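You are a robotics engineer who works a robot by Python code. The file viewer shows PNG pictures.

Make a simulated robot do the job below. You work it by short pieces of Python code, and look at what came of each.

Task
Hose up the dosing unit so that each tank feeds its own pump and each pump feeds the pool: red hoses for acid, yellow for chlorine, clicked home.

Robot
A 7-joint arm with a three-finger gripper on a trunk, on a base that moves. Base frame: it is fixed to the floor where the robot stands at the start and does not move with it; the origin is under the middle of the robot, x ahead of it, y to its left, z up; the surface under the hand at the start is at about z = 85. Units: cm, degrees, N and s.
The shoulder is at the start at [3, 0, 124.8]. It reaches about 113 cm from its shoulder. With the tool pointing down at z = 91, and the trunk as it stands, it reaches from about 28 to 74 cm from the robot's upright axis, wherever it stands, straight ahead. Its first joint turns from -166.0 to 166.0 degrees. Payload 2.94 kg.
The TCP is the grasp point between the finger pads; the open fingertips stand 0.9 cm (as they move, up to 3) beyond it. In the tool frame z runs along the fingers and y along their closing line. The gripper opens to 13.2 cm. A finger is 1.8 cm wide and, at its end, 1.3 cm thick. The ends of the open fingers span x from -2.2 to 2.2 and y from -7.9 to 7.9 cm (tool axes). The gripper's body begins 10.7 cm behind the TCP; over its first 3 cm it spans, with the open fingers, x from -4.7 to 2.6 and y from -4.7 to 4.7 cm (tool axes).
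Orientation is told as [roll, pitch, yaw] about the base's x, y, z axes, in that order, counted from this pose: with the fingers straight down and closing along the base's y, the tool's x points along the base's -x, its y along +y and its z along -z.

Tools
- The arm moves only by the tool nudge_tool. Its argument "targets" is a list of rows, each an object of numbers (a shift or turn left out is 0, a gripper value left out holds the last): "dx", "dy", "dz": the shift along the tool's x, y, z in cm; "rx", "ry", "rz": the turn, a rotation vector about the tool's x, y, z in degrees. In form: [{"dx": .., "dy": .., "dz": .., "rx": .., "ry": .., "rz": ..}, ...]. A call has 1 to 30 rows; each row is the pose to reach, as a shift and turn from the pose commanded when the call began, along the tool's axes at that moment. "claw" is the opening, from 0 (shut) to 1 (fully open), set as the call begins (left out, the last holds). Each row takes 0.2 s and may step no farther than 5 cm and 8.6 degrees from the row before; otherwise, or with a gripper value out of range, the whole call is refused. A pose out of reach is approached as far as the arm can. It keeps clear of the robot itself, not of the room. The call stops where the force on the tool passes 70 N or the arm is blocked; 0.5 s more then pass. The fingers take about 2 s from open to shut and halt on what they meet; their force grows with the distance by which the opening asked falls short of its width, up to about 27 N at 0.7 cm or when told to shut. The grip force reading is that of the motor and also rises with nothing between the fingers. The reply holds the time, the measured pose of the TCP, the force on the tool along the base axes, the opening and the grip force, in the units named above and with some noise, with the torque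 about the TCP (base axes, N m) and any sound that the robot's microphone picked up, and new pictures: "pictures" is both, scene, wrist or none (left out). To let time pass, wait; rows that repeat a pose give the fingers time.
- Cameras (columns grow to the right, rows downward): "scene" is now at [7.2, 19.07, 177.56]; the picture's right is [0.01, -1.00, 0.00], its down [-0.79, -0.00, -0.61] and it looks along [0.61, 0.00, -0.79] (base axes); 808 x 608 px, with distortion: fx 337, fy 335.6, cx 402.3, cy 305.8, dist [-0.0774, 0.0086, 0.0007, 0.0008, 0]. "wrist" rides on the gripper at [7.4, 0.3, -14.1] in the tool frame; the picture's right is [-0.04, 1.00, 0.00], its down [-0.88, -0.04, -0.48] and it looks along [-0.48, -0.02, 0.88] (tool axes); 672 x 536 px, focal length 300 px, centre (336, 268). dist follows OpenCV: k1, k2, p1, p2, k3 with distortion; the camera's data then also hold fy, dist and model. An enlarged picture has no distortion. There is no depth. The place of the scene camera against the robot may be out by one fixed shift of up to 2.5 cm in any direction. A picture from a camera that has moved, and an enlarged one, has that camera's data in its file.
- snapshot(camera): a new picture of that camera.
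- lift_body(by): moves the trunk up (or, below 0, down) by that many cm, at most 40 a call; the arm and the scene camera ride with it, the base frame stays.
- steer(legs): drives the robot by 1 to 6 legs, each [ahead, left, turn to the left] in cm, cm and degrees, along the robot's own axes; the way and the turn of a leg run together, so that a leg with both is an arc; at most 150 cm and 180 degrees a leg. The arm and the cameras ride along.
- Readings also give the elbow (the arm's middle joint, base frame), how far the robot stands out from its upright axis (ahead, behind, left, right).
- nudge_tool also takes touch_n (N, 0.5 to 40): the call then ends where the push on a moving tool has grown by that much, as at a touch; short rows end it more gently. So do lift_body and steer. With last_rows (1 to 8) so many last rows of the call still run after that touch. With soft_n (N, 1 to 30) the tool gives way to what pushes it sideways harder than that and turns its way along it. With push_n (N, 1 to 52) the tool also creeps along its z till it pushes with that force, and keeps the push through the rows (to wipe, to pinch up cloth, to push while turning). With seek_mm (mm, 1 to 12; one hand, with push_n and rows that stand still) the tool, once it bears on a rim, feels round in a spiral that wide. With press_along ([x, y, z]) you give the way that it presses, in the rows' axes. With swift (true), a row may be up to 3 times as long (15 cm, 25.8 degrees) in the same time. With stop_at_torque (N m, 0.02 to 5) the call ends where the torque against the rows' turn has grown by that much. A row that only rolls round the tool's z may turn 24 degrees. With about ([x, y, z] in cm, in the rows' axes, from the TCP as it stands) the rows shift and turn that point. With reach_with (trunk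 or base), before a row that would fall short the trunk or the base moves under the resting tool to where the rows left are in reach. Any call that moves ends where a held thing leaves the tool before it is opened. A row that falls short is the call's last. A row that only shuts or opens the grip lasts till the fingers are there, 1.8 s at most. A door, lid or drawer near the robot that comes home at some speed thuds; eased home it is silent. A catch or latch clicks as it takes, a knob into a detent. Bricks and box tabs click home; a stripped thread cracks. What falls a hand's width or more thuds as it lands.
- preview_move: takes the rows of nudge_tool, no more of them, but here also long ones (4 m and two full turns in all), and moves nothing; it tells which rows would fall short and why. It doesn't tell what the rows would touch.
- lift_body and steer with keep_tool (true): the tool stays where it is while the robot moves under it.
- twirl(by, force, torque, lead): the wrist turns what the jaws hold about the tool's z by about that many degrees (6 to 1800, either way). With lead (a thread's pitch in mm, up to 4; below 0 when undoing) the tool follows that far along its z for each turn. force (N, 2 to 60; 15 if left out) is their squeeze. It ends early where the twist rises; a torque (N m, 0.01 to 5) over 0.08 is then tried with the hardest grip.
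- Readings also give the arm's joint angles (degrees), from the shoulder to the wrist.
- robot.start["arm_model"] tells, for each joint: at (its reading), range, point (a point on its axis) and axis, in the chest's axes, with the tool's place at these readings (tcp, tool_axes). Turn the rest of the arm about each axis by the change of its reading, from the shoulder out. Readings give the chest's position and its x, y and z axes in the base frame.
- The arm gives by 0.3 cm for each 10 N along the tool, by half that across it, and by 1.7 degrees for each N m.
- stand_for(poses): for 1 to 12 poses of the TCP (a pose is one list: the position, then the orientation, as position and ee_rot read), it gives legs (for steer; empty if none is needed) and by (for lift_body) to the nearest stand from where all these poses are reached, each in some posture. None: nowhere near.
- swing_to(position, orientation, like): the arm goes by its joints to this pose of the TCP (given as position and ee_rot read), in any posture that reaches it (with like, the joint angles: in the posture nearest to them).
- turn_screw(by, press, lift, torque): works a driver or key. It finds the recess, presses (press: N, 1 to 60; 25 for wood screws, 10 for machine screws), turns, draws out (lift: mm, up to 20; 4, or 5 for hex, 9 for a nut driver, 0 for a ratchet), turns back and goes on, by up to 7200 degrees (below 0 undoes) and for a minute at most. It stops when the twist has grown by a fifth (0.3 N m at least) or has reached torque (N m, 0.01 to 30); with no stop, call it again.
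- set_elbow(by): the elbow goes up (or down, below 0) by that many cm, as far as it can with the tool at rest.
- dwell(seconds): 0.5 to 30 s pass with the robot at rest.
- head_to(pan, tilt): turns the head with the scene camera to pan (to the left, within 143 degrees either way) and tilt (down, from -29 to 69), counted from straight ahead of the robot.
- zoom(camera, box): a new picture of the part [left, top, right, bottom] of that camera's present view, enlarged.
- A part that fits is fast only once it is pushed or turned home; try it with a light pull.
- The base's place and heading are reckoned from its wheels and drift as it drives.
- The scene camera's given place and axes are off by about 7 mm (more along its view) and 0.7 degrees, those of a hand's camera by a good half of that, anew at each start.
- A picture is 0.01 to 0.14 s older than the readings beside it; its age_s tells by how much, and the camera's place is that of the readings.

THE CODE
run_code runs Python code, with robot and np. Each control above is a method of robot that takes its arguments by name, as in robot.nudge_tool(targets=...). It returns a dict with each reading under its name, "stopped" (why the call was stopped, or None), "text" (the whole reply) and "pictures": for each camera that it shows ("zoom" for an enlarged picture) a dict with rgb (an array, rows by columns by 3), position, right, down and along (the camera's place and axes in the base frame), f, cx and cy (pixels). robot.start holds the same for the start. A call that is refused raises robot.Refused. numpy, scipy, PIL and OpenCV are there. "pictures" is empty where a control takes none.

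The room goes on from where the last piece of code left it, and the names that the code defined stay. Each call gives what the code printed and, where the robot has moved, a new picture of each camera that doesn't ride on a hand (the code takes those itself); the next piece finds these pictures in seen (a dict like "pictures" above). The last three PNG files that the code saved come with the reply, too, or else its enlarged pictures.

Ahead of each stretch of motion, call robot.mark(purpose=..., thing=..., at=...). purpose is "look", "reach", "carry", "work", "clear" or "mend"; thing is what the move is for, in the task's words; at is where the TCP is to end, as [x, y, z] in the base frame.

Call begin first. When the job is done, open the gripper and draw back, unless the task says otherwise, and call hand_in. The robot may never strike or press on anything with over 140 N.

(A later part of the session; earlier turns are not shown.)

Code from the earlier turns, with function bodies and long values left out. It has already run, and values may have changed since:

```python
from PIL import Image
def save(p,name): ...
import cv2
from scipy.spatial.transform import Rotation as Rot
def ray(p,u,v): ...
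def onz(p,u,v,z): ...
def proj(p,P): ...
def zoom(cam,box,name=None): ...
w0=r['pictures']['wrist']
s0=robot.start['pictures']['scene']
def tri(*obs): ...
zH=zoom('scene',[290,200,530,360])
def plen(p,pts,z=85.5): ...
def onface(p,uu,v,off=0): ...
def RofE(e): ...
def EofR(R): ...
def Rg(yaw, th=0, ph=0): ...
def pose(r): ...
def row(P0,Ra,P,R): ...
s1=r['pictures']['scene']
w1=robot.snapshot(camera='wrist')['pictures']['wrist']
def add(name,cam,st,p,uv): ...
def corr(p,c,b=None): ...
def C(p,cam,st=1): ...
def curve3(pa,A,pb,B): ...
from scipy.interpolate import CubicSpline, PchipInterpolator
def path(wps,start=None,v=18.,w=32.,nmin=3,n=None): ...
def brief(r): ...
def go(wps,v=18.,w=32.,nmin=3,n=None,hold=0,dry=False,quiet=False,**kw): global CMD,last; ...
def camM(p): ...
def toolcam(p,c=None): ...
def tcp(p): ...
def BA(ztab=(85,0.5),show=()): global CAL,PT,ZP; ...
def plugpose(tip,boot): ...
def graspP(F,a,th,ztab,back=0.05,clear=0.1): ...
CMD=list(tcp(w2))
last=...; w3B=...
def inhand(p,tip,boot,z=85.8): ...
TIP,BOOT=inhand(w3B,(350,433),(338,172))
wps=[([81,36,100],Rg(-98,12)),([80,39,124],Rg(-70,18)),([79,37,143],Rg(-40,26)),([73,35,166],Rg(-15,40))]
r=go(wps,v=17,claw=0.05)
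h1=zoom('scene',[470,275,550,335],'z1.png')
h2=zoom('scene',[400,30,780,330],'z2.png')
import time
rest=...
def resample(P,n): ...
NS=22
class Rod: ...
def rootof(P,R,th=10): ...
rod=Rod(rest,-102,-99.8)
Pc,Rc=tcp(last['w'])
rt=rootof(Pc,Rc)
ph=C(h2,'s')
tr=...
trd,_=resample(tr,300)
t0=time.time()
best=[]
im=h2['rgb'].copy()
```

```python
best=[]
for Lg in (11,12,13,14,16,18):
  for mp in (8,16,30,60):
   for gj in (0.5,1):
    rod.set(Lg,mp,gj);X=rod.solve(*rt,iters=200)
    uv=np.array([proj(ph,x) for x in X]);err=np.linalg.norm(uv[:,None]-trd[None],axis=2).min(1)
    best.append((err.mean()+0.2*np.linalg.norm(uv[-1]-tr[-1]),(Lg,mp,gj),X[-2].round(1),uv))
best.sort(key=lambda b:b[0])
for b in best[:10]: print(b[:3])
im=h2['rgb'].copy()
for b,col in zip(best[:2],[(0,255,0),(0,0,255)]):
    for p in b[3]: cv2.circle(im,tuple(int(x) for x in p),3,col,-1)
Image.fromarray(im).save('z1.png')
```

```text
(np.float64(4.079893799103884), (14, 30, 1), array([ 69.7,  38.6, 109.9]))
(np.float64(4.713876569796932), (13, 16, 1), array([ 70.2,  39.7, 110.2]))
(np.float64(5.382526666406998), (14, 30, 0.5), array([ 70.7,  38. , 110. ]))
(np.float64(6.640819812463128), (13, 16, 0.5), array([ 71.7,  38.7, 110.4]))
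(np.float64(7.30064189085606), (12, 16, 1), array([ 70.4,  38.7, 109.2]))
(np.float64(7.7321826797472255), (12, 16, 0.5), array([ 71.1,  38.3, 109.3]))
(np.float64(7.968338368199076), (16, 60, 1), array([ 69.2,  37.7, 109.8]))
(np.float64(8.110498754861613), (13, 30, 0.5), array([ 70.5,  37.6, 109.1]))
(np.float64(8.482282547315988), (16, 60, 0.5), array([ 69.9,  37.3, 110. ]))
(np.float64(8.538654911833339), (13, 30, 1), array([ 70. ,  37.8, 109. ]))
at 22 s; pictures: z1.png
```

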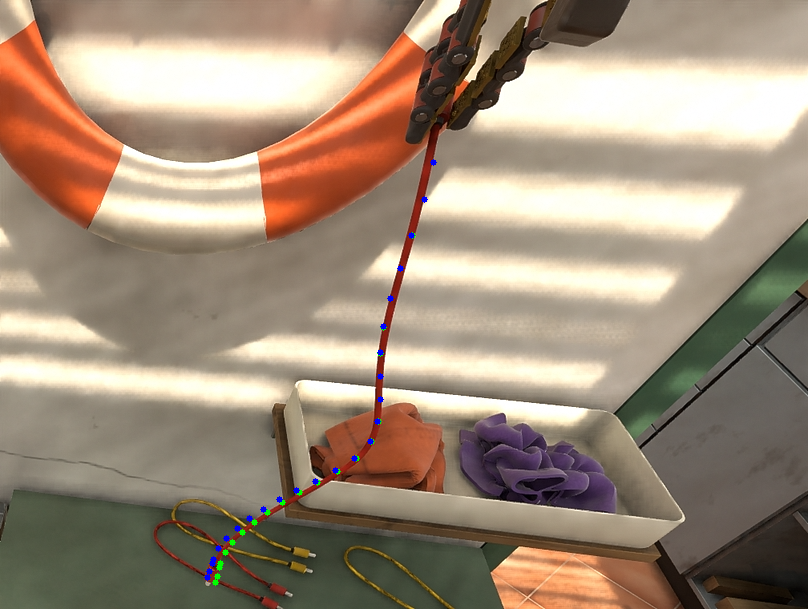

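```python
import copy
def fitf(x):
    rod.set(x[0],np.exp(x[1]),np.exp(x[2]));X=rod.solve(*rt,iters=300);X=rod.solve(*rt,iters=300)
    uv=np.array([proj(ph,x) for x in X]);return np.linalg.norm(uv[:,None]-trd[None],axis=2).min(1).mean()+0.2*np.linalg.norm(uv[-1]-tr[-1])
from scipy.optimize import minimize
o=minimize(fitf,[13.3,3,0.05],method='Nelder-Mead',options=dict(maxfev=150,initial_simplex=[[13.3,3,0],[14,3,0],[13.3,3.3,0],[13.3,3,0.4]]));print(o.fun,o.x[0],np.exp(o.x[1:]))
RP=(o.x[0],*np.exp(o.x[1:]));fitf(o.x)
UY=-2.38;BU=Rot.from_euler('z',UY,degrees=True).as_matrix();NU=BU[:,0];U0=PT['AO']-BU[:,1]*PT['AO'][1];U0[2]=0
def ubox(x0,x1,y0,y1,z1): return (U0+BU@[(x0+x1)/2,(y0+y1)/2,(80+z1)/2],np.array([x1-x0,y1-y0,z1-80])/2,BU)
BT=Rot.from_euler('z',-9.3,degrees=True).as_matrix();T0=np.array([32.55,-16.85,0])
BOX=[(T0+BT@[31.8,48.5,83],np.array([31.8,48.5,2]),BT),ubox(-1,15,-17.2,62.5,86.2),ubox(0,11.5,-17.1,-0.1,97.2),ubox(0,13,2.8,16,102.1),ubox(0,13,19.7,33,102.1),ubox(0,14,37.3,48.3,102),ubox(0,14,50.3,61.3,102)]
def portP(name,gap,tip=None,th=10):
    R=Rg(UY,th);return PT[name]-NU*gap-R@(TIP if tip is None else tip),R
def sim(rod,wps,start,mu,th=10,n=70):
    r=copy.deepcopy(rod);tr_=[]
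    ps=path(wps,start=start,n=n)
    for P,R in ps+[ps[-1]]*8: tr_.append(r.solve(*rootof(P,R,th),BOX,mu,iters=25).copy())
    return r,np.array(tr_)
def desc(r):
    X=r.X;c=(X[-3]+X[-2])/2;a=X[-1]-X[-3];a/=np.linalg.norm(a)
    return 'B %s yaw %.0f pitch %.0f edge %.1f face %.1f zmin %.0f'%(c.round(1),np.degrees(np.arctan2(a[1],a[0])),np.degrees(np.arcsin(a[2])),(c-T0)@BT[:,0],(U0-c)@NU,X[:,2].min())
def draw(rods,name='z1.png'):
    im=np.full((700,800,3),255,np.uint8);f=lambda P:(int(570-P[1]*7),int(800-P[0]*7))
    for c,h,B in BOX: cv2.polylines(im,[np.array([f(c+B@(h*[i,j,0])) for i,j in((1,1),(1,-1),(-1,-1),(-1,1))])],True,(0,0,0))
    for i,r in enumerate(rods):
        col=[(255,0,0),(0,160,0),(0,0,255),(200,150,0),(200,0,200),(0,170,170)][i%6];X=r.X
        cv2.polylines(im,[np.array([f(x) for x in X])],False,col,2);cv2.line(im,f(X[-3]),f(X[-2]),col,9)
    Image.fromarray(im).save(name)
t0=time.time();rs=[]
for port,bx,by in [('AT',45,5),('AT',46,15),('AI',46,40),('AP',45,22),('AP',45,12),('AO',45,-8)]:
  for mu in (0.4,0.9):
    wps=[([bx+4,by-4,163],Rg(-2,30)),([bx+5,by-4,139],Rg(-2,20)),portP(port,1.5)]
    r,_=sim(rod,wps,(Pc,Rc),mu);print(port,bx,by,mu,desc(r))
  rs.append(r)
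print(time.time()-t0);draw(rs)
```

```text
2.2511114219150588 14.005563402045986 [22.037  4.912]
AT 45 5 0.4 B [36.5 59.9 39. ] yaw -92 pitch -87 edge -8.5 face 14.5 zmin 37
AT 45 5 0.9 B [36.5 59.9 39. ] yaw -92 pitch -87 edge -8.5 face 14.5 zmin 37
AT 46 15 0.4 B [36.5 59.9 39. ] yaw -92 pitch -87 edge -8.5 face 14.5 zmin 37
AT 46 15 0.9 B [36.5 59.9 39. ] yaw -93 pitch -87 edge -8.5 face 14.6 zmin 37
AI 46 40 0.4 B [33.8 17.6 39.7] yaw -96 pitch -87 edge -4.4 face 15.6 zmin 37
AI 46 40 0.9 B [33.9 17.9 39.7] yaw -97 pitch -87 edge -4.3 face 15.4 zmin 37
AP 45 22 0.4 B [31.7  2.1 40.9] yaw -110 pitch -87 edge -3.9 face 17.0 zmin 38
AP 45 22 0.9 B [40.1 22.1 86.1] yaw 60 pitch 25 edge 1.2 face 9.4 zmin 69
AP 45 12 0.4 B [31.5  1.8 40.9] yaw -109 pitch -87 edge -4.0 face 17.2 zmin 39
AP 45 12 0.9 B [39.1 13.  86.2] yaw 52 pitch 32 edge 1.6 face 10.1 zmin 69
AO 45 -8 0.4 B [32.7  9.5 40. ] yaw -98 pitch -87 edge -4.1 face 16.3 zmin 38
AO 45 -8 0.9 B [41.3 -4.3 85.9] yaw -44 pitch 6 edge 6.6 face 7.2 zmin 74
6.232279300689697
at 22 s; pictures: z1.png
```

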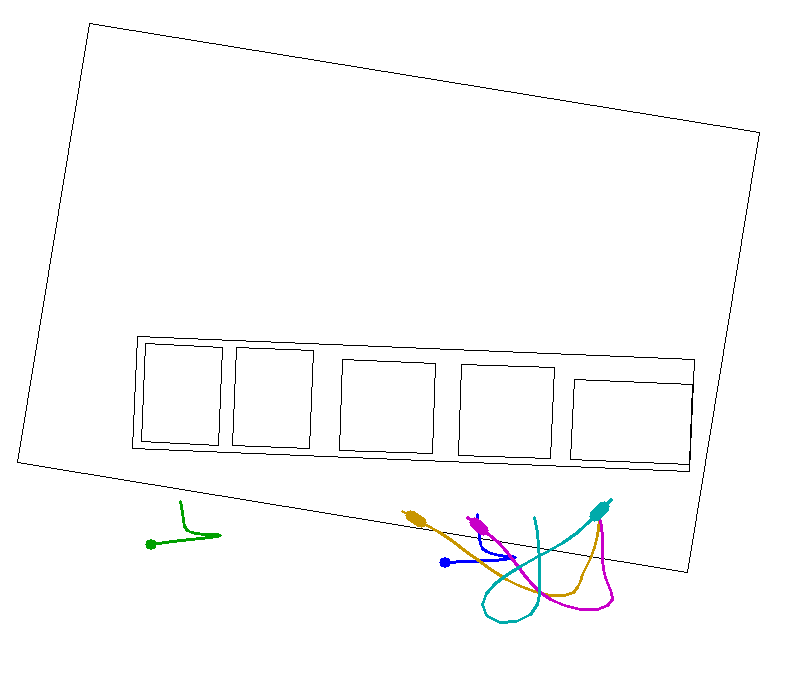

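```python
rodA=copy.deepcopy(rod);rodB=copy.deepcopy(rod);rodB.set(13.1,16,1);rodB.solve(*rt,iters=300)
def hangoff(r,R,th=10):
    r=copy.deepcopy(r)
    for _ in range(3): X=r.solve(*rootof([0,0,0],R,th),iters=300)
    return X[-1]
for R in (Rc,Rg(-2,30),Rg(-2,10)): print(hangoff(rodA,R),hangoff(rodB,R))
rs=[]
for port,land,mid in [('AI',[60,27,102.1],None),('AI',[60,27,102.1],[46,17,125]),('AI',[60,27,102.1],[38,14,125]),('AI',[57,27,102.1],[46,17,125]),('AP',[59,10,102.1],[45,0,125])]:
  for rr in (rodA,rodB):
   for mu in (0.3,0.6,1.0):
    R=Rg(-2,30);Pl=np.array(land)-hangoff(rr,R);Pe,Re=portP(port,1.5)
    wps=[(Pl+[1,0,3],R),(Pl,R)]+([(mid,Rg(-2,15))] if mid else [])+[(Pe+[-1,0,16],Re),(Pe,Re)]
    r,_=sim(rr,wps,(Pc,Rc),mu);print(port,land,mid,mu,desc(r))
    if rr is rodA and mu==0.6: rs.append(r)
draw(rs)
```

```text
[ -3.841   4.503 -56.93 ] [ -2.547   4.386 -57.092]
[ -6.145   3.547 -56.663] [ -4.644   3.712 -56.822]
[ -8.84    3.64  -55.703] [ -6.907   3.754 -55.852]
AI [60, 27, 102.1] None 0.3 B [33.8 17.7 39.7] yaw -96 pitch -88 edge -4.4 face 15.5 zmin 37
AI [60, 27, 102.1] None 0.6 B [ 54.3  27.3 104.8] yaw 9 pitch 38 edge 14.3 face -4.6 zmin 82
AI [60, 27, 102.1] None 1.0 B [ 54.7  26.8 104.6] yaw 8 pitch 34 edge 14.8 face -5.0 zmin 82
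AI [60, 27, 102.1] None 0.3 B [35.9 17.4 39.8] yaw -129 pitch -87 edge -2.2 face 13.4 zmin 37
AI [60, 27, 102.1] None 0.6 B [ 56.6  24.3 105.4] yaw -7 pitch 23 edge 17.1 face -7.0 zmin 84
AI [60, 27, 102.1] None 1.0 B [ 57.   24.3 105.1] yaw -4 pitch 19 edge 17.5 face -7.4 zmin 84
AI [60, 27, 102.1] [46, 17, 125] 0.3 B [33.8 17.7 39.7] yaw -96 pitch -88 edge -4.4 face 15.5 zmin 37
AI [60, 27, 102.1] [46, 17, 125] 0.6 B [ 54.3  27.6 104.8] yaw 10 pitch 38 edge 14.3 face -4.6 zmin 82
AI [60, 27, 102.1] [46, 17, 125] 1.0 B [ 54.7  27.1 104.6] yaw 8 pitch 34 edge 14.8 face -5.0 zmin 82
AI [60, 27, 102.1] [46, 17, 125] 0.3 B [35.9 17.3 39.8] yaw -126 pitch -87 edge -2.2 face 13.4 zmin 37
AI [60, 27, 102.1] [46, 17, 125] 0.6 B [ 56.6  24.5 105.4] yaw -6 pitch 23 edge 17.1 face -7.0 zmin 84
AI [60, 27, 102.1] [46, 17, 125] 1.0 B [ 57.   24.6 105.1] yaw -3 pitch 20 edge 17.5 face -7.4 zmin 84
AI [60, 27, 102.1] [38, 14, 125] 0.3 B [33.7 17.3 39.7] yaw -96 pitch -87 edge -4.4 face 15.6 zmin 37
AI [60, 27, 102.1] [38, 14, 125] 0.6 B [ 52.   27.7 103.6] yaw 12 pitch 50 edge 12.0 face -2.2 zmin 80
AI [60, 27, 102.1] [38, 14, 125] 1.0 B [ 54.7  27.4 104.6] yaw 9 pitch 34 edge 14.7 face -5.0 zmin 82
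AI [60, 27, 102.1] [38, 14, 125] 0.3 B [45.8 29.4 87.8] yaw 39 pitch 16 edge 5.6 face 4.0 zmin 70
AI [60, 27, 102.1] [38, 14, 125] 0.6 B [47.7 25.3 93.7] yaw 21 pitch 41 edge 8.2 face 2.0 zmin 72
AI [60, 27, 102.1] [38, 14, 125] 1.0 B [ 57.   24.  105.1] yaw -5 pitch 20 edge 17.5 face -7.4 zmin 84
AI [57, 27, 102.1] [46, 17, 125] 0.3 B [43.7 29.5 86.9] yaw 44 pitch 24 edge 3.6 face 6.1 zmin 69
AI [57, 27, 102.1] [46, 17, 125] 0.6 B [ 52.2  27.8 103.5] yaw 11 pitch 50 edge 12.1 face -2.4 zmin 80
AI [57, 27, 102.1] [46, 17, 125] 1.0 B [ 52.4  27.1 103.5] yaw 9 pitch 46 edge 12.5 face -2.7 zmin 80
AI [57, 27, 102.1] [46, 17, 125] 0.3 B [35.9 17.3 39.8] yaw -126 pitch -87 edge -2.2 face 13.4 zmin 37
AI [57, 27, 102.1] [46, 17, 125] 0.6 B [ 52.   27.3 103.6] yaw 12 pitch 49 edge 12.1 face -2.3 zmin 80
AI [57, 27, 102.1] [46, 17, 125] 1.0 B [ 52.2  27.  103.5] yaw 11 pitch 48 edge 12.3 face -2.5 zmin 80
AP [59, 10, 102.1] [45, 0, 125] 0.3 B [31.1  1.1 41. ] yaw -107 pitch -87 edge -4.3 face 17.5 zmin 39
AP [59, 10, 102.1] [45, 0, 125] 0.6 B [ 51.3  10.9 103.5] yaw 13 pitch 47 edge 14.0 face -2.2 zmin 81
AP [59, 10, 102.1] [45, 0, 125] 1.0 B [ 54.2  10.3 104.4] yaw 12 pitch 31 edge 17.0 face -5.2 zmin 83
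AP [59, 10, 102.1] [45, 0, 125] 0.3 B [34.   0.4 41.2] yaw -150 pitch -87 edge -1.4 face 14.6 zmin 39
AP [59, 10, 102.1] [45, 0, 125] 0.6 B [46.  12.1 86.1] yaw 38 pitch -6 edge 8.6 face 3.1 zmin 72
AP [59, 10, 102.1] [45, 0, 125] 1.0 B [ 54.1   9.9 104.4] yaw 9 pitch 30 edge 16.9 face -5.1 zmin 83
at 22 s; pictures: z1.png
```

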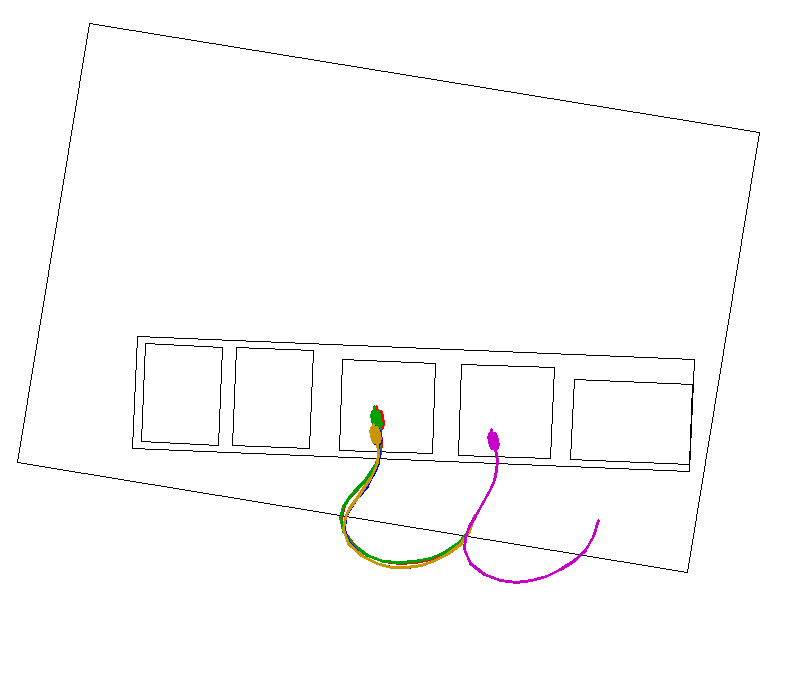

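```python
SUB=6
class Rod2(Rod):
    def __init__(s,rest,yawA,yawB,Lg=8,mp=15,gj=0.8):
        Rod.__init__(s,rest,yawA,yawB,Lg,mp,gj)
        s.own=np.r_[np.repeat(np.arange(NS),SUB),[NS]*6];s.rad=np.r_[np.full(NS*SUB,0.3),0.8,0.8,0.35,0.8,0.8,0.35]
        s.mask=(s.own[:,None]>=np.arange(s.n)[None,:]).astype(float)
    def set(s,Lg,mp,gj):
        s.K=np.tile(Lg**3/s.h*np.array([gj,1,1]),(s.n,1));s.W=np.r_[np.full(NS*SUB,s.h/SUB),mp/4,mp/4,0,mp/4,mp/4,0]
    def fk(s,q,P,R):
        X,J,Rs=Rod.fk(s,q,P,R)
        Y=(J[:-1,None,:]+np.diff(J,axis=0)[:,None,:]*(np.arange(1,SUB+1)/SUB)[None,:,None]).reshape(-1,3)
        return np.r_[Y,J[-1]+np.outer([1.55,2.25,3.8,0.9,2.9,4.3],Rs[-1][:,0])],J,Rs
def mkrods(rest,ya,yb,root=None):
    out=[Rod2(rest,ya,yb,14,23,4),Rod2(rest,ya,yb,13.1,17,1)]
    if root is not None:
        for r in out:
            for _ in range(4): r.solve(*root,iters=300)
    return out
rodA,rodB=mkrods(rest,-102,-99.8,rt)
rs=[];t0=time.time()
for port,land,mid in [('AI',[60,27,102.1],None),('AI',[66,27,96],None),('AI',[66,27,91],None),('AI',[66,27,86],None),('AI',[69,27,86],[55,18,122])]:
  for rr in (rodA,rodB):
   for mu in (0.3,0.8):
    R=Rg(-2,30);Pl=np.array(land)-hangoff(rr,R);Pe,Re=portP(port,1.5)
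    wps=[(Pl,R)]+([(mid,Rg(-2,15))] if mid else [])+[(Pe+[-1,0,16],Re),(Pe,Re)]
    r,_=sim(rr,wps,(Pc,Rc),mu,n=60);print(port,land,mid,mu,desc(r))
    if rr is rodA and mu==0.8: rs.append(r)
draw(rs);print(time.time()-t0)
```

```text
AI [60, 27, 102.1] None 0.3 B [33.7 17.9 39.9] yaw -100 pitch -88 edge -4.5 face 15.7 zmin 37
AI [60, 27, 102.1] None 0.8 B [44.6 29.1 87.1] yaw 39 pitch 11 edge 4.5 face 5.2 zmin 71
AI [60, 27, 102.1] None 0.3 B [35.8 17.7 39.9] yaw -133 pitch -87 edge -2.3 face 13.5 zmin 38
AI [60, 27, 102.1] None 0.8 B [40.2 29.8 86.4] yaw 65 pitch 48 edge 0.0 face 9.6 zmin 66
AI [66, 27, 96] None 0.3 B [66.4 19.8 86.3] yaw 14 pitch -3 edge 27.5 face -17.0 zmin 85
AI [66, 27, 96] None 0.8 B [65.9 24.  86.7] yaw 60 pitch -39 edge 26.3 face -16.2 zmin 85
AI [66, 27, 96] None 0.3 B [35.9 17.8 39.9] yaw -135 pitch -87 edge -2.3 face 13.5 zmin 38
AI [66, 27, 96] None 0.8 B [58.5 16.5 87. ] yaw 4 pitch 7 edge 20.3 face -9.2 zmin 78
AI [66, 27, 91] None 0.3 B [67.  12.4 86. ] yaw 67 pitch -18 edge 29.3 face -17.9 zmin 85
AI [66, 27, 91] None 0.8 B [65.7 25.2 86.3] yaw 67 pitch -27 edge 26.0 face -16.1 zmin 85
AI [66, 27, 91] None 0.3 B [37.4 20.1 41.1] yaw 88 pitch -88 edge -1.2 face 12.1 zmin 39
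AI [66, 27, 91] None 0.8 B [67.3 23.8 86.3] yaw 50 pitch -25 edge 27.7 face -17.7 zmin 85
AI [66, 27, 86] None 0.3 B [67.  12.8 86. ] yaw 67 pitch -18 edge 29.2 face -17.9 zmin 85
AI [66, 27, 86] None 0.8 B [65.6 19.9 85.8] yaw 68 pitch -9 edge 26.7 face -16.2 zmin 85
AI [66, 27, 86] None 0.3 B [69.2 20.4 85.8] yaw 17 pitch -4 edge 30.1 face -19.7 zmin 85
AI [66, 27, 86] None 0.8 B [65.7 25.8 86. ] yaw 73 pitch -18 edge 25.8 face -16.0 zmin 85
AI [69, 27, 86] [55, 18, 122] 0.3 B [67.9 12.9 86.1] yaw 63 pitch -23 edge 30.1 face -18.7 zmin 85
AI [69, 27, 86] [55, 18, 122] 0.8 B [67.1 26.6 86.1] yaw 65 pitch -21 edge 27.1 face -17.4 zmin 85
AI [69, 27, 86] [55, 18, 122] 0.3 B [37.6 20.3 41.1] yaw 79 pitch -88 edge -1.0 face 11.8 zmin 39
AI [69, 27, 86] [55, 18, 122] 0.8 B [67.2 18.6 85.9] yaw -6 pitch -11 edge 28.5 face -17.8 zmin 85
21.230613946914673
at 22 s; pictures: z1.png
```

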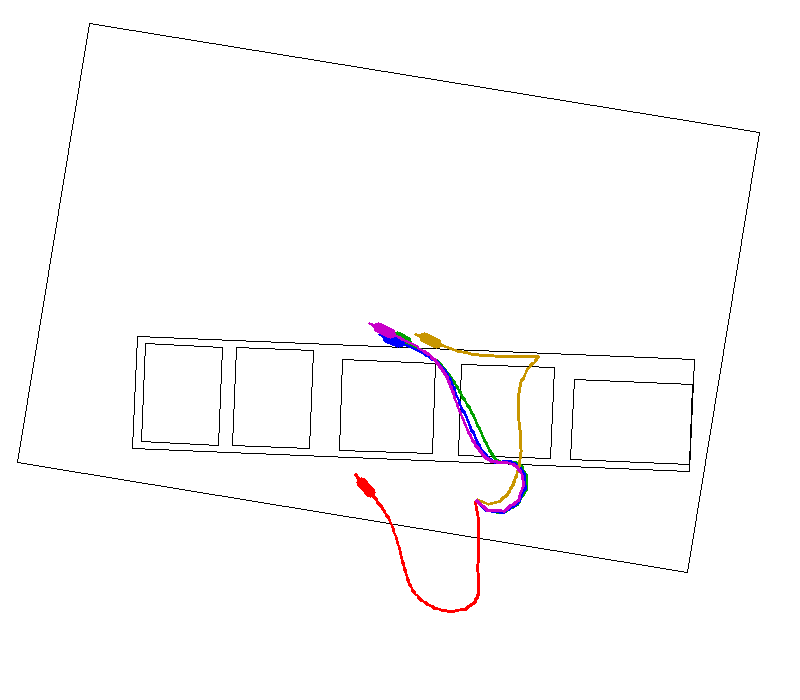

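```python
rs=[];t0=time.time()
def plan1(rr,land,mid,yw=-2):
    R=Rg(yw,25);Pl=np.array(land)-hangoff(rr,R);Pe,Re=portP('AT',1.5)
    return [(Pl+[0,-4,6],Rg(yw,28)),(Pl,R)]+[(m,Rg(-2,15)) for m in mid]+[(Pe+[-1,1,12],Re),(Pe,Re)]
for land,mid in [([72,69,85],[[56,65,118]]),([76,68,85],[[56,65,118]]),([80,66,85],[[56,66,116]]),([76,68,85],[[60,62,112]]),([82,64,85],[[58,68,110]])]:
  for rr in (rodA,rodB):
   for mu in (0.3,0.8):
    r,trk=sim(rr,plan1(rodA,land,mid),(Pc,Rc),mu,n=60);print(land,mid,mu,desc(r))
    if rr is rodA and mu==0.8: rs.append(r)
draw(rs);print(time.time()-t0)
```

```text
[72, 69, 85] [[56, 65, 118]] 0.3 B [36.6 59.9 39.1] yaw -94 pitch -88 edge -8.4 face 14.5 zmin 37
[72, 69, 85] [[56, 65, 118]] 0.8 B [61.2 69.1 85.8] yaw 13 pitch -2 edge 14.4 face -9.7 zmin 78
[72, 69, 85] [[56, 65, 118]] 0.3 B [38.6 60.  38.9] yaw -120 pitch -87 edge -6.5 face 12.5 zmin 36
[72, 69, 85] [[56, 65, 118]] 0.8 B [65.2 67.8 85.8] yaw 17 pitch 7 edge 18.6 face -13.8 zmin 78
[76, 68, 85] [[56, 65, 118]] 0.3 B [36.6 59.9 39.1] yaw -94 pitch -88 edge -8.4 face 14.5 zmin 37
[76, 68, 85] [[56, 65, 118]] 0.8 B [73.3 68.5 85.8] yaw 58 pitch 7 edge 26.4 face -21.8 zmin 85
[76, 68, 85] [[56, 65, 118]] 0.3 B [38.6 60.1 38.9] yaw -119 pitch -87 edge -6.5 face 12.5 zmin 36
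[76, 68, 85] [[56, 65, 118]] 0.8 B [68.5 65.3 85.8] yaw 8 pitch 7 edge 22.2 face -17.2 zmin 79
[80, 66, 85] [[56, 66, 116]] 0.3 B [36.6 59.9 39.1] yaw -94 pitch -88 edge -8.4 face 14.5 zmin 37
[80, 66, 85] [[56, 66, 116]] 0.8 B [65.7 49.2 87.4] yaw 8 pitch -59 edge 22.1 face -15.1 zmin 85
[80, 66, 85] [[56, 66, 116]] 0.3 B [38.6 60.1 38.9] yaw -119 pitch -87 edge -6.5 face 12.5 zmin 36
[80, 66, 85] [[56, 66, 116]] 0.8 B [71.7 65.4 85.8] yaw 8 pitch 7 edge 25.3 face -20.3 zmin 81
[76, 68, 85] [[60, 62, 112]] 0.3 B [36.6 59.9 39.1] yaw -94 pitch -88 edge -8.4 face 14.5 zmin 37
[76, 68, 85] [[60, 62, 112]] 0.8 B [72.3 67.8 85.8] yaw 48 pitch 6 edge 25.5 face -20.8 zmin 85
[76, 68, 85] [[60, 62, 112]] 0.3 B [38.5 60.  38.9] yaw -119 pitch -87 edge -6.5 face 12.5 zmin 36
[76, 68, 85] [[60, 62, 112]] 0.8 B [75.4 68.5 85.8] yaw 44 pitch 6 edge 28.5 face -24.0 zmin 85
[82, 64, 85] [[58, 68, 110]] 0.3 B [36.6 59.9 39.1] yaw -94 pitch -88 edge -8.4 face 14.5 zmin 37
[82, 64, 85] [[58, 68, 110]] 0.8 B [77.  67.1 85.7] yaw 0 pitch 1 edge 30.3 face -25.6 zmin 85
[82, 64, 85] [[58, 68, 110]] 0.3 B [38.5 60.  38.9] yaw -119 pitch -87 edge -6.5 face 12.5 zmin 36
[82, 64, 85] [[58, 68, 110]] 0.8 B [78.3 65.1 85.8] yaw 10 pitch 3 edge 31.9 face -26.9 zmin 85
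19.144603967666626
at 22 s; pictures: z1.png
```

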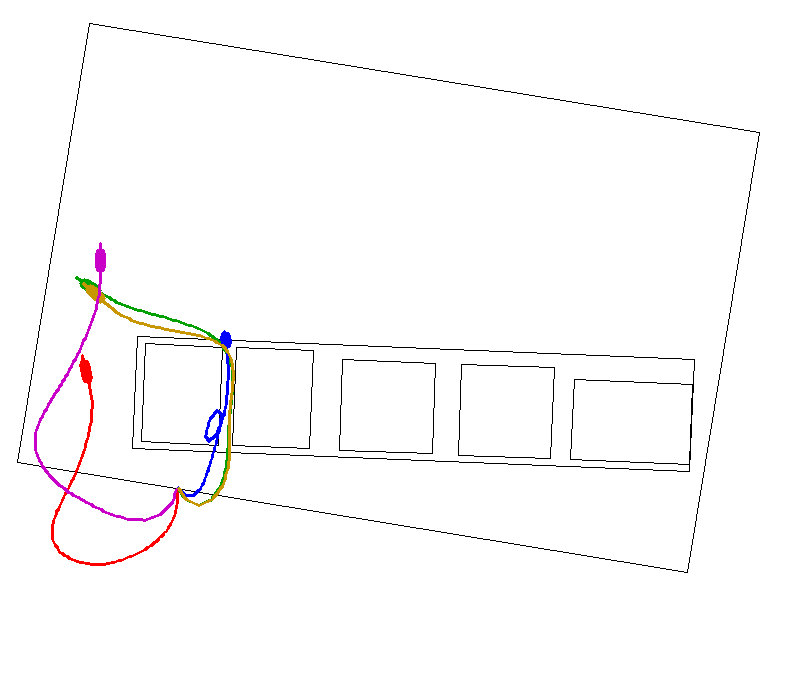

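```python
rs=[];t0=time.time()
def plan1(rr,land,mid,yw=-2):
    R=Rg(yw,22);Pl=np.array(land)-hangoff(rr,R);Pe,Re=portP('AT',1.2)
    return [(Pl,R)]+[(m[:3],Rg(m[3],m[4])) for m in mid]+[(Pe,Re)]
cands=[([80,66,85],[[66,70,112,10,12],[47,64,98,-2,10]],-2),([84,64,85],[[66,70,108,0,10],[47,64,96,-5,10]],-2),([84,64,85],[[62,70,110,-15,10],[46,63,97,-15,10]],-15),([84,62,85],[[62,70,110,-25,10],[46,63,97,-20,10]],-30),([88,64,85],[[60,68,110,-2,12],[45,60,98,-2,10]],-2),([84,56,85],[[62,70,110,-25,10],[46,63,97,-20,10]],-30)]
for land,mid,yw in cands:
  print(land,mid,yw)
  for rr in (rodA,rodB):
   for mu in (0.3,0.5,1.0):
    r,trk=sim(rr,plan1(rodA,land,mid,yw),(Pc,Rc),mu,n=80);print('  ',mu,desc(r))
    if rr is rodA and mu==0.5: rs.append(r)
draw(rs);print(time.time()-t0)
```

```text
[80, 66, 85] [[66, 70, 112, 10, 12], [47, 64, 98, -2, 10]] -2
   0.3 B [36.9 59.9 39.1] yaw -94 pitch -88 edge -8.1 face 14.2 zmin 37
   0.5 B [70.6 52.3 87.3] yaw 6 pitch -57 edge 26.3 face -19.7 zmin 85
   1.0 B [74.8 63.2 86.4] yaw 42 pitch -28 edge 28.7 face -23.5 zmin 85
   0.3 B [38.8 60.  38.9] yaw -119 pitch -87 edge -6.2 face 12.2 zmin 36
   0.5 B [58.1 69.3 85.9] yaw -2 pitch -5 edge 11.3 face -6.6 zmin 75
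   1.0 B [79.  66.5 85.8] yaw 18 pitch 3 edge 32.4 face -27.6 zmin 85
[84, 64, 85] [[66, 70, 108, 0, 10], [47, 64, 96, -5, 10]] -2
   0.3 B [36.9 59.9 39.1] yaw -94 pitch -88 edge -8.1 face 14.2 zmin 37
   0.5 B [53.  77.7 86.1] yaw 37 pitch 1 edge 4.9 face -1.2 zmin 71
   1.0 B [71.4 63.5 85.7] yaw -3 pitch -1 edge 25.4 face -20.2 zmin 85
   0.3 B [38.8 60.  38.9] yaw -119 pitch -87 edge -6.2 face 12.2 zmin 36
   0.5 B [70.8 68.6 85.8] yaw -22 pitch 0 edge 24.0 face -19.4 zmin 81
   1.0 B [83.2 65.9 85.8] yaw 22 pitch 3 edge 36.6 face -31.8 zmin 85
[84, 64, 85] [[62, 70, 110, -15, 10], [46, 63, 97, -15, 10]] -15
   0.3 B [36.9 59.9 39.1] yaw -94 pitch -88 edge -8.1 face 14.2 zmin 37
   0.5 B [36.9 59.9 39.1] yaw -94 pitch -88 edge -8.1 face 14.2 zmin 37
   1.0 B [80.5 65.5 85.7] yaw 4 pitch 2 edge 34.0 face -29.1 zmin 85
   0.3 B [38.8 60.  38.9] yaw -119 pitch -87 edge -6.2 face 12.2 zmin 36
   0.5 B [38.8 60.  38.9] yaw -119 pitch -87 edge -6.2 face 12.2 zmin 36
   1.0 B [82.8 64.9 85.8] yaw 12 pitch 3 edge 36.3 face -31.4 zmin 85
[84, 62, 85] [[62, 70, 110, -25, 10], [46, 63, 97, -20, 10]] -30
   0.3 B [36.9 59.9 39.1] yaw -94 pitch -88 edge -8.1 face 14.2 zmin 37
   0.5 B [36.9 59.9 39.1] yaw -94 pitch -88 edge -8.1 face 14.2 zmin 37
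   1.0 B [80.2 64.4 85.7] yaw -2 pitch 2 edge 33.9 face -28.9 zmin 85
   0.3 B [38.8 60.  38.9] yaw -119 pitch -87 edge -6.2 face 12.2 zmin 36
   0.5 B [38.8 60.  38.9] yaw -119 pitch -87 edge -6.2 face 12.2 zmin 36
   1.0 B [82.6 63.6 85.8] yaw -0 pitch 3 edge 36.4 face -31.3 zmin 85
[88, 64, 85] [[60, 68, 110, -2, 12], [45, 60, 98, -2, 10]] -2
   0.3 B [36.9 59.9 39.1] yaw -94 pitch -88 edge -8.1 face 14.2 zmin 37
   0.5 B [64.1 83.3 73.9] yaw 56 pitch -60 edge 15.0 face -12.0 zmin 72
   1.0 B [75.1 66.2 85.8] yaw 15 pitch 3 edge 28.6 face -23.7 zmin 85
   0.3 B [38.9 60.  38.9] yaw -119 pitch -87 edge -6.2 face 12.2 zmin 36
   0.5 B [60.3 68.1 85.8] yaw -2 pitch -1 edge 13.6 face -8.8 zmin 77
   1.0 B [85.8 64.1 85.8] yaw 20 pitch 3 edge 39.5 face -34.5 zmin 85
[84, 56, 85] [[62, 70, 110, -25, 10], [46, 63, 97, -20, 10]] -30
   0.3 B [36.9 59.9 39.1] yaw -94 pitch -88 edge -8.1 face 14.2 zmin 37
   0.5 B [36.9 59.9 39.1] yaw -94 pitch -88 edge -8.1 face 14.2 zmin 37
   1.0 B [80.9 58.4 85.7] yaw -10 pitch 2 edge 35.5 face -29.8 zmin 85
   0.3 B [38.8 60.  38.9] yaw -119 pitch -87 edge -6.2 face 12.2 zmin 36
   0.5 B [71.2 67.8 85.8] yaw -22 pitch 1 edge 24.5 face -19.8 zmin 81
   1.0 B [82.8 57.9 85.8] yaw -7 pitch 3 edge 37.6 face -31.8 zmin 85
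40.34268236160278
at 22 s; pictures: z1.png
```

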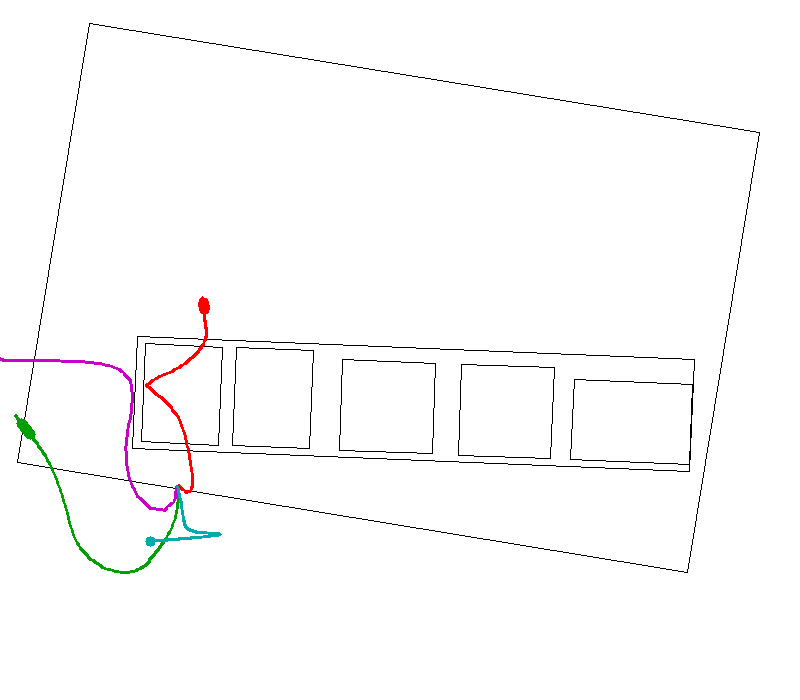

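```python
print(tri((C(s0,'s',0),322,66),(C(s1,'s'),535,91)),tri((C(s0,'s',0),262,60),(C(s1,'s'),457,79)),tri((C(s0,'s',0),335,104),(C(s1,'s'),541,127)),tri((C(s0,'s',0),216,211),(C(s1,'s'),328,231)))
wps=plan1(rodA,[83,65,85],[[64,70,111,-3,11],[46.5,63,97,-4,10]],-3);print([w_[0] for w_ in wps])
go(wps,dry=True);
```

```text
(array([ 98.395,  38.647, 152.361]), [0.35, 0.35]) (array([104.064,  54.892, 152.514]), [0.43, 0.43]) (array([ 95.545,  36.112, 145.214]), [0.25, 0.25]) (array([116.047,  94.551,  97.458]), [0.04, 0.04])
[array([ 90.102,  61.275, 141.333]), [64, 70, 111], [46.5, 63, 97], array([45.653, 56.111, 92.339])]
34 every row is in reach
at 22 s; pictures: scene
```

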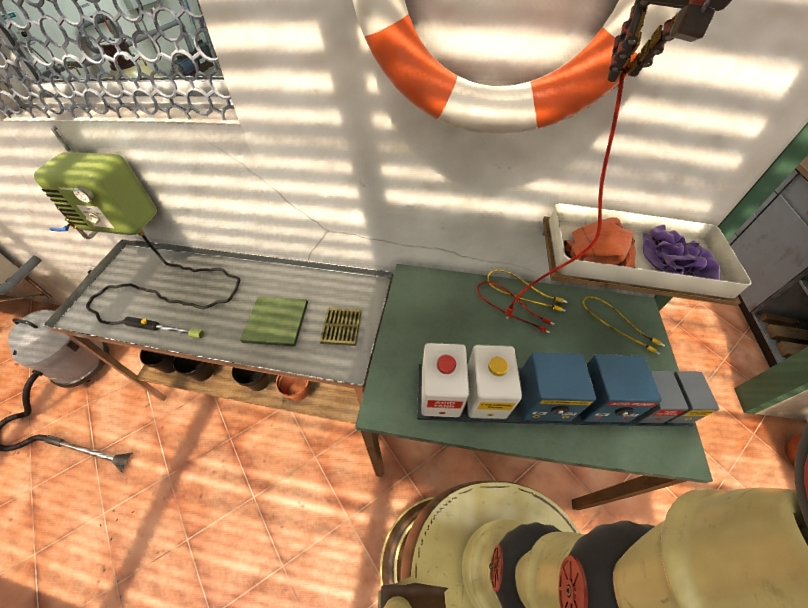

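```python
wps=plan1(rodA,[81,65,85],[[63,70,111,-5,11],[46.5,63,97,-4,10]],-5)
st=list(CMD)
sims=[sim(rr,wps[:2],st,mu,n=60)[0] for rr in (rodA,rodB) for mu in (0.5,1.0)]
for s_ in sims: print(desc(s_))
r=go(wps[:2],v=15);save(r['w'],'w.png')
def overlay(p,rods,name):
    im=p['rgb'].copy();q=C(p,'s')
    for rr,col in zip(rods,[(0,255,0),(0,0,255),(255,0,255),(0,255,255),(255,255,255),(0,0,0)]):
        for x in np.r_[rr.X[:-6:SUB],rr.X[-3:]]: cv2.circle(im,tuple(int(t) for t in proj(q,x)),2,col,-1)
    Image.fromarray(im).save(name)
h4=zoom('scene',[300,270,520,440]);overlay(h4,sims,'z1.png')
```

```text
B [76.3 69.5 85.8] yaw -12 pitch -10 edge 29.2 face -24.7 zmin 85
B [78.2 67.5 85.8] yaw -13 pitch -10 edge 31.5 face -26.8 zmin 85
B [80.5 67.6 85.8] yaw -3 pitch -6 edge 33.7 face -29.1 zmin 85
B [80.5 67.2 85.8] yaw -3 pitch -6 edge 33.8 face -29.1 zmin 85
time: 27.8
position: [63.06, 70.13, 110.78]
ee_rot: [-0.4, -11.2, -4.8]
contact_force: [0.3, -0.8, -0.6]
ft_torque: [-0.02, -0.05, -0.01]
gripper_width: 1.55
finger_force: 26.2
joint angles: [-28.6, 0.7, 30.4, 104.6, -11.2, 35.4, 42.2]
elbow: [29.34, 55.44, 164.15]
joints allow a turn about the tool's z of: [130.0, -210.0]
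trunk travel left (down, up): [-31.2, 22.8]
stopped None cmd [ 63.  70. 111.] [  0. -11.  -5.]
at 28 s; pictures: scene, w.png, z1.png
```

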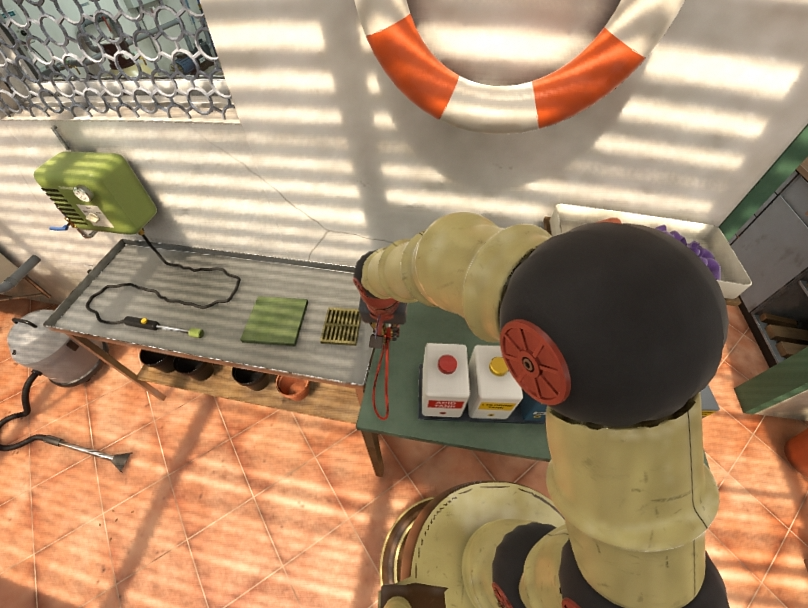

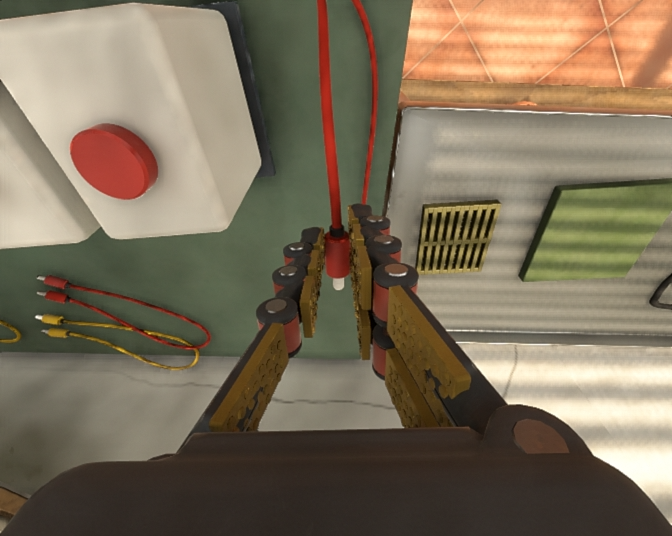

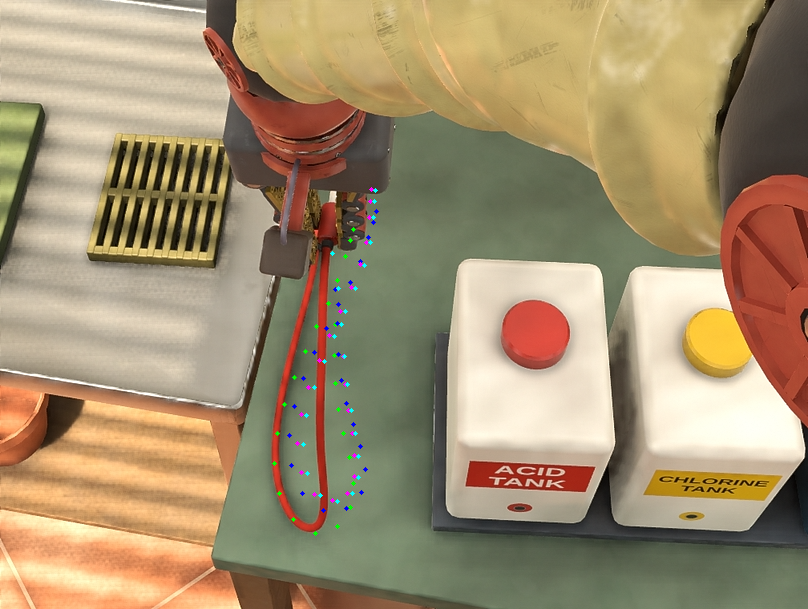

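```python
w2_=plan1(rodA,[81,69,85],[[63,70,111,-5,11]],-5)[:2]
cfg=[(rr,mu) for rr in (rodA,rodB) for mu in (0.5,0.7,1.0)]
sims=[sim(rr,w2_,st,mu,n=60)[0] for rr,mu in cfg];overlay(h4,sims,'z1.png')
Pe,Re=portP('AT',2.0)
for mids in ([[46.5,63,97]],[[49,60,108],[44.8,56.5,100]],[[58,68,99],[46.5,64,95]]):
    print(mids);rs=[]
    for s_,(rr,mu) in zip(sims,cfg):
        r_,_=sim(s_,[(m,Rg(-3,10)) for m in mids]+[(Pe,Re)],CMD,mu,n=40);print('  ',mu,desc(r_));rs.append(r_)
draw(rs,'z2.png')
```

```text
[[46.5, 63, 97]]
   0.5 B [48.7 78.3 86.1] yaw 49 pitch 33 edge 0.6 face 3.2 zmin 68
   0.7 B [62.9 71.5 85.8] yaw -3 pitch -1 edge 15.7 face -11.3 zmin 80
   1.0 B [77.5 68.7 85.7] yaw 14 pitch 2 edge 30.6 face -26.1 zmin 85
   0.5 B [70.1 69.9 85.8] yaw -17 pitch 0 edge 23.0 face -18.6 zmin 80
   0.7 B [77.4 68.8 85.8] yaw 6 pitch 3 edge 30.4 face -25.9 zmin 85
   1.0 B [79.8 69.8 85.8] yaw 24 pitch 3 edge 32.6 face -28.3 zmin 85
[[49, 60, 108], [44.8, 56.5, 100]]
   0.5 B [52.6 73.1 86.6] yaw 28 pitch 7 edge 5.2 face -0.9 zmin 71
   0.7 B [67.8 68.6 85.8] yaw 5 pitch 2 edge 20.9 face -16.3 zmin 82
   1.0 B [77.  69.7 85.7] yaw 15 pitch 2 edge 29.9 face -25.5 zmin 85
   0.5 B [59.  65.6 85.8] yaw 0 pitch -2 edge 12.8 face -7.7 zmin 76
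   0.7 B [70.  67.4 85.8] yaw 4 pitch 6 edge 23.4 face -18.6 zmin 81
   1.0 B [79.2 69.9 85.8] yaw 21 pitch 3 edge 32.0 face -27.6 zmin 85
[[58, 68, 99], [46.5, 64, 95]]
   0.5 B [36.1 60.  39.1] yaw -94 pitch -88 edge -8.9 face 15.0 zmin 37
   0.7 B [63.  71.1 85.8] yaw -6 pitch -1 edge 15.9 face -11.5 zmin 80
   1.0 B [77.2 68.3 85.7] yaw 13 pitch 2 edge 30.3 face -25.7 zmin 85
   0.5 B [38.  60.1 38.9] yaw -119 pitch -87 edge -7.0 face 13.0 zmin 36
   0.7 B [73.3 68.4 85.8] yaw -12 pitch 3 edge 26.4 face -21.8 zmin 82
   1.0 B [80.1 69.9 85.8] yaw 25 pitch 3 edge 32.9 face -28.6 zmin 85
at 28 s; pictures: z1.png, z2.png
```

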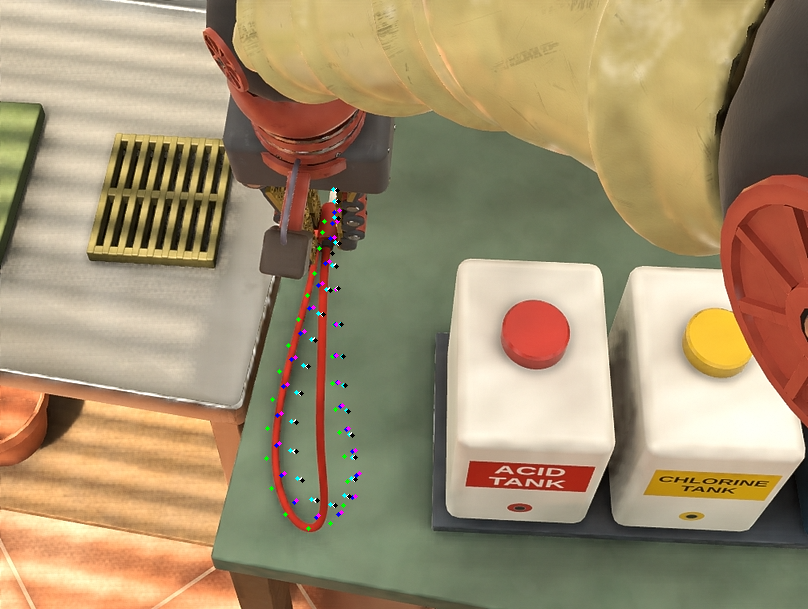

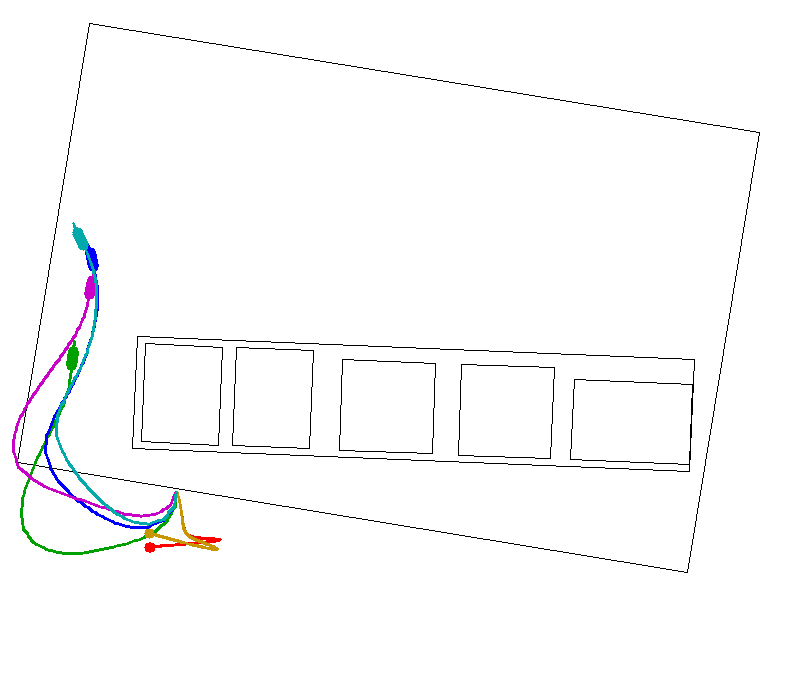

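```python
Pe,Re=portP('AT',1.5)
wps=[([49,62,108.5],Rg(-3,10)),([45,58.5,103.5],Re),(Pe,Re)]
sims2=[sim(s_,wps,CMD,mu,n=40)[0] for s_,(rr,mu) in zip(sims,cfg)]
r=go(wps,v=13);save(r['w'],'w.png')
w5=zoom('wrist',[276,210,396,340],'z2.png')
h5=zoom('scene',[300,300,520,480]);overlay(h5,sims2,'z1.png')
P,R=tcp(w5);print(P,EofR(R));print('port',proj(C(w5,'w'),PT['AT']),'tip',proj(C(w5,'w'),P+R@TIP))
```

```text
time: 32.0
position: [45.45, 56.17, 92.22]
ee_rot: [-0.3, -10.0, -2.3]
contact_force: [-0.2, 0.1, -0.7]
ft_torque: [0.0, 0.01, -0.03]
gripper_width: 1.55
finger_force: 26.6
joint angles: [-18.9, -20.5, 67.8, 118.0, -35.1, 6.4, 55.8]
elbow: [27.06, 51.51, 157.73]
joints allow a turn about the tool's z of: [140.0, -350.0]
trunk travel left (down, up): [-31.2, 22.8]
stopped None cmd [45.353 56.123 92.339] [  0.   -10.    -2.38]
[45.379 56.285 92.221] [ -0.164 -10.065  -2.265]
port [342.945 385.664] tip [348.924 317.196]
at 32 s; pictures: scene, w.png, z2.png, z1.png
```

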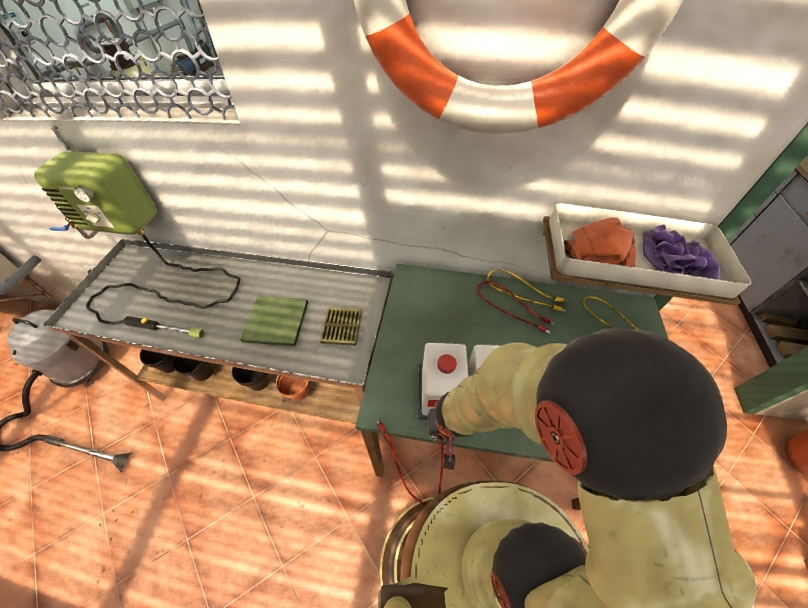

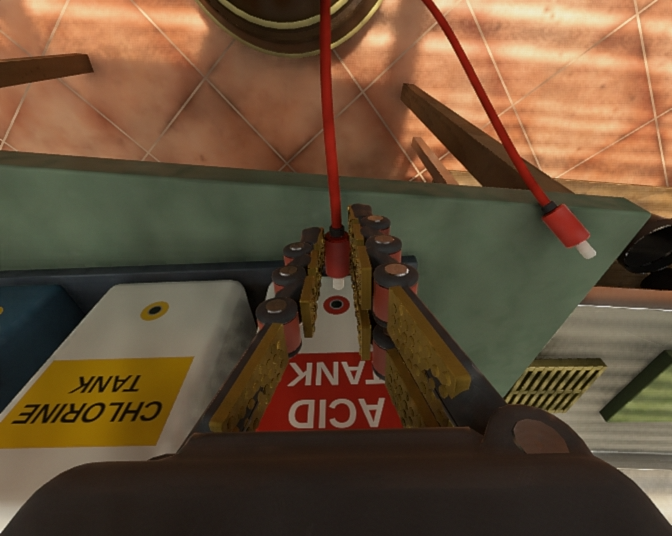

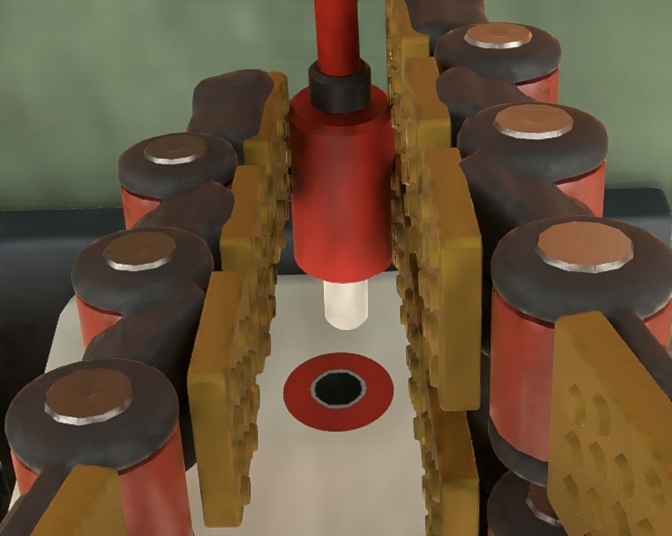

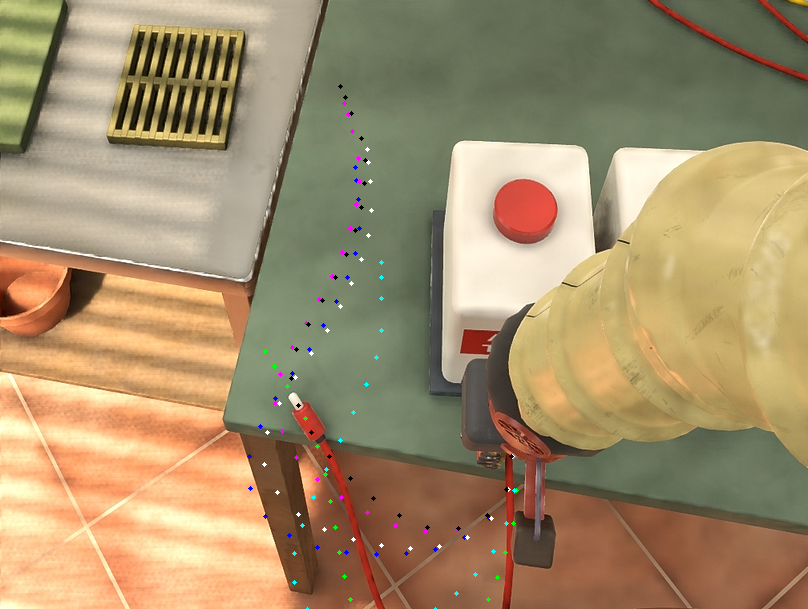

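```python
w6=robot.snapshot(camera='wrist')['pictures']['wrist'];save(w6,'w.png')
w6A=zoom('wrist',[100,265,212,355],'z1.png')
h6=zoom('scene',[350,405,490,520],'z2.png')
```

```text
at 32 s; pictures: w.png, z1.png, z2.png
```

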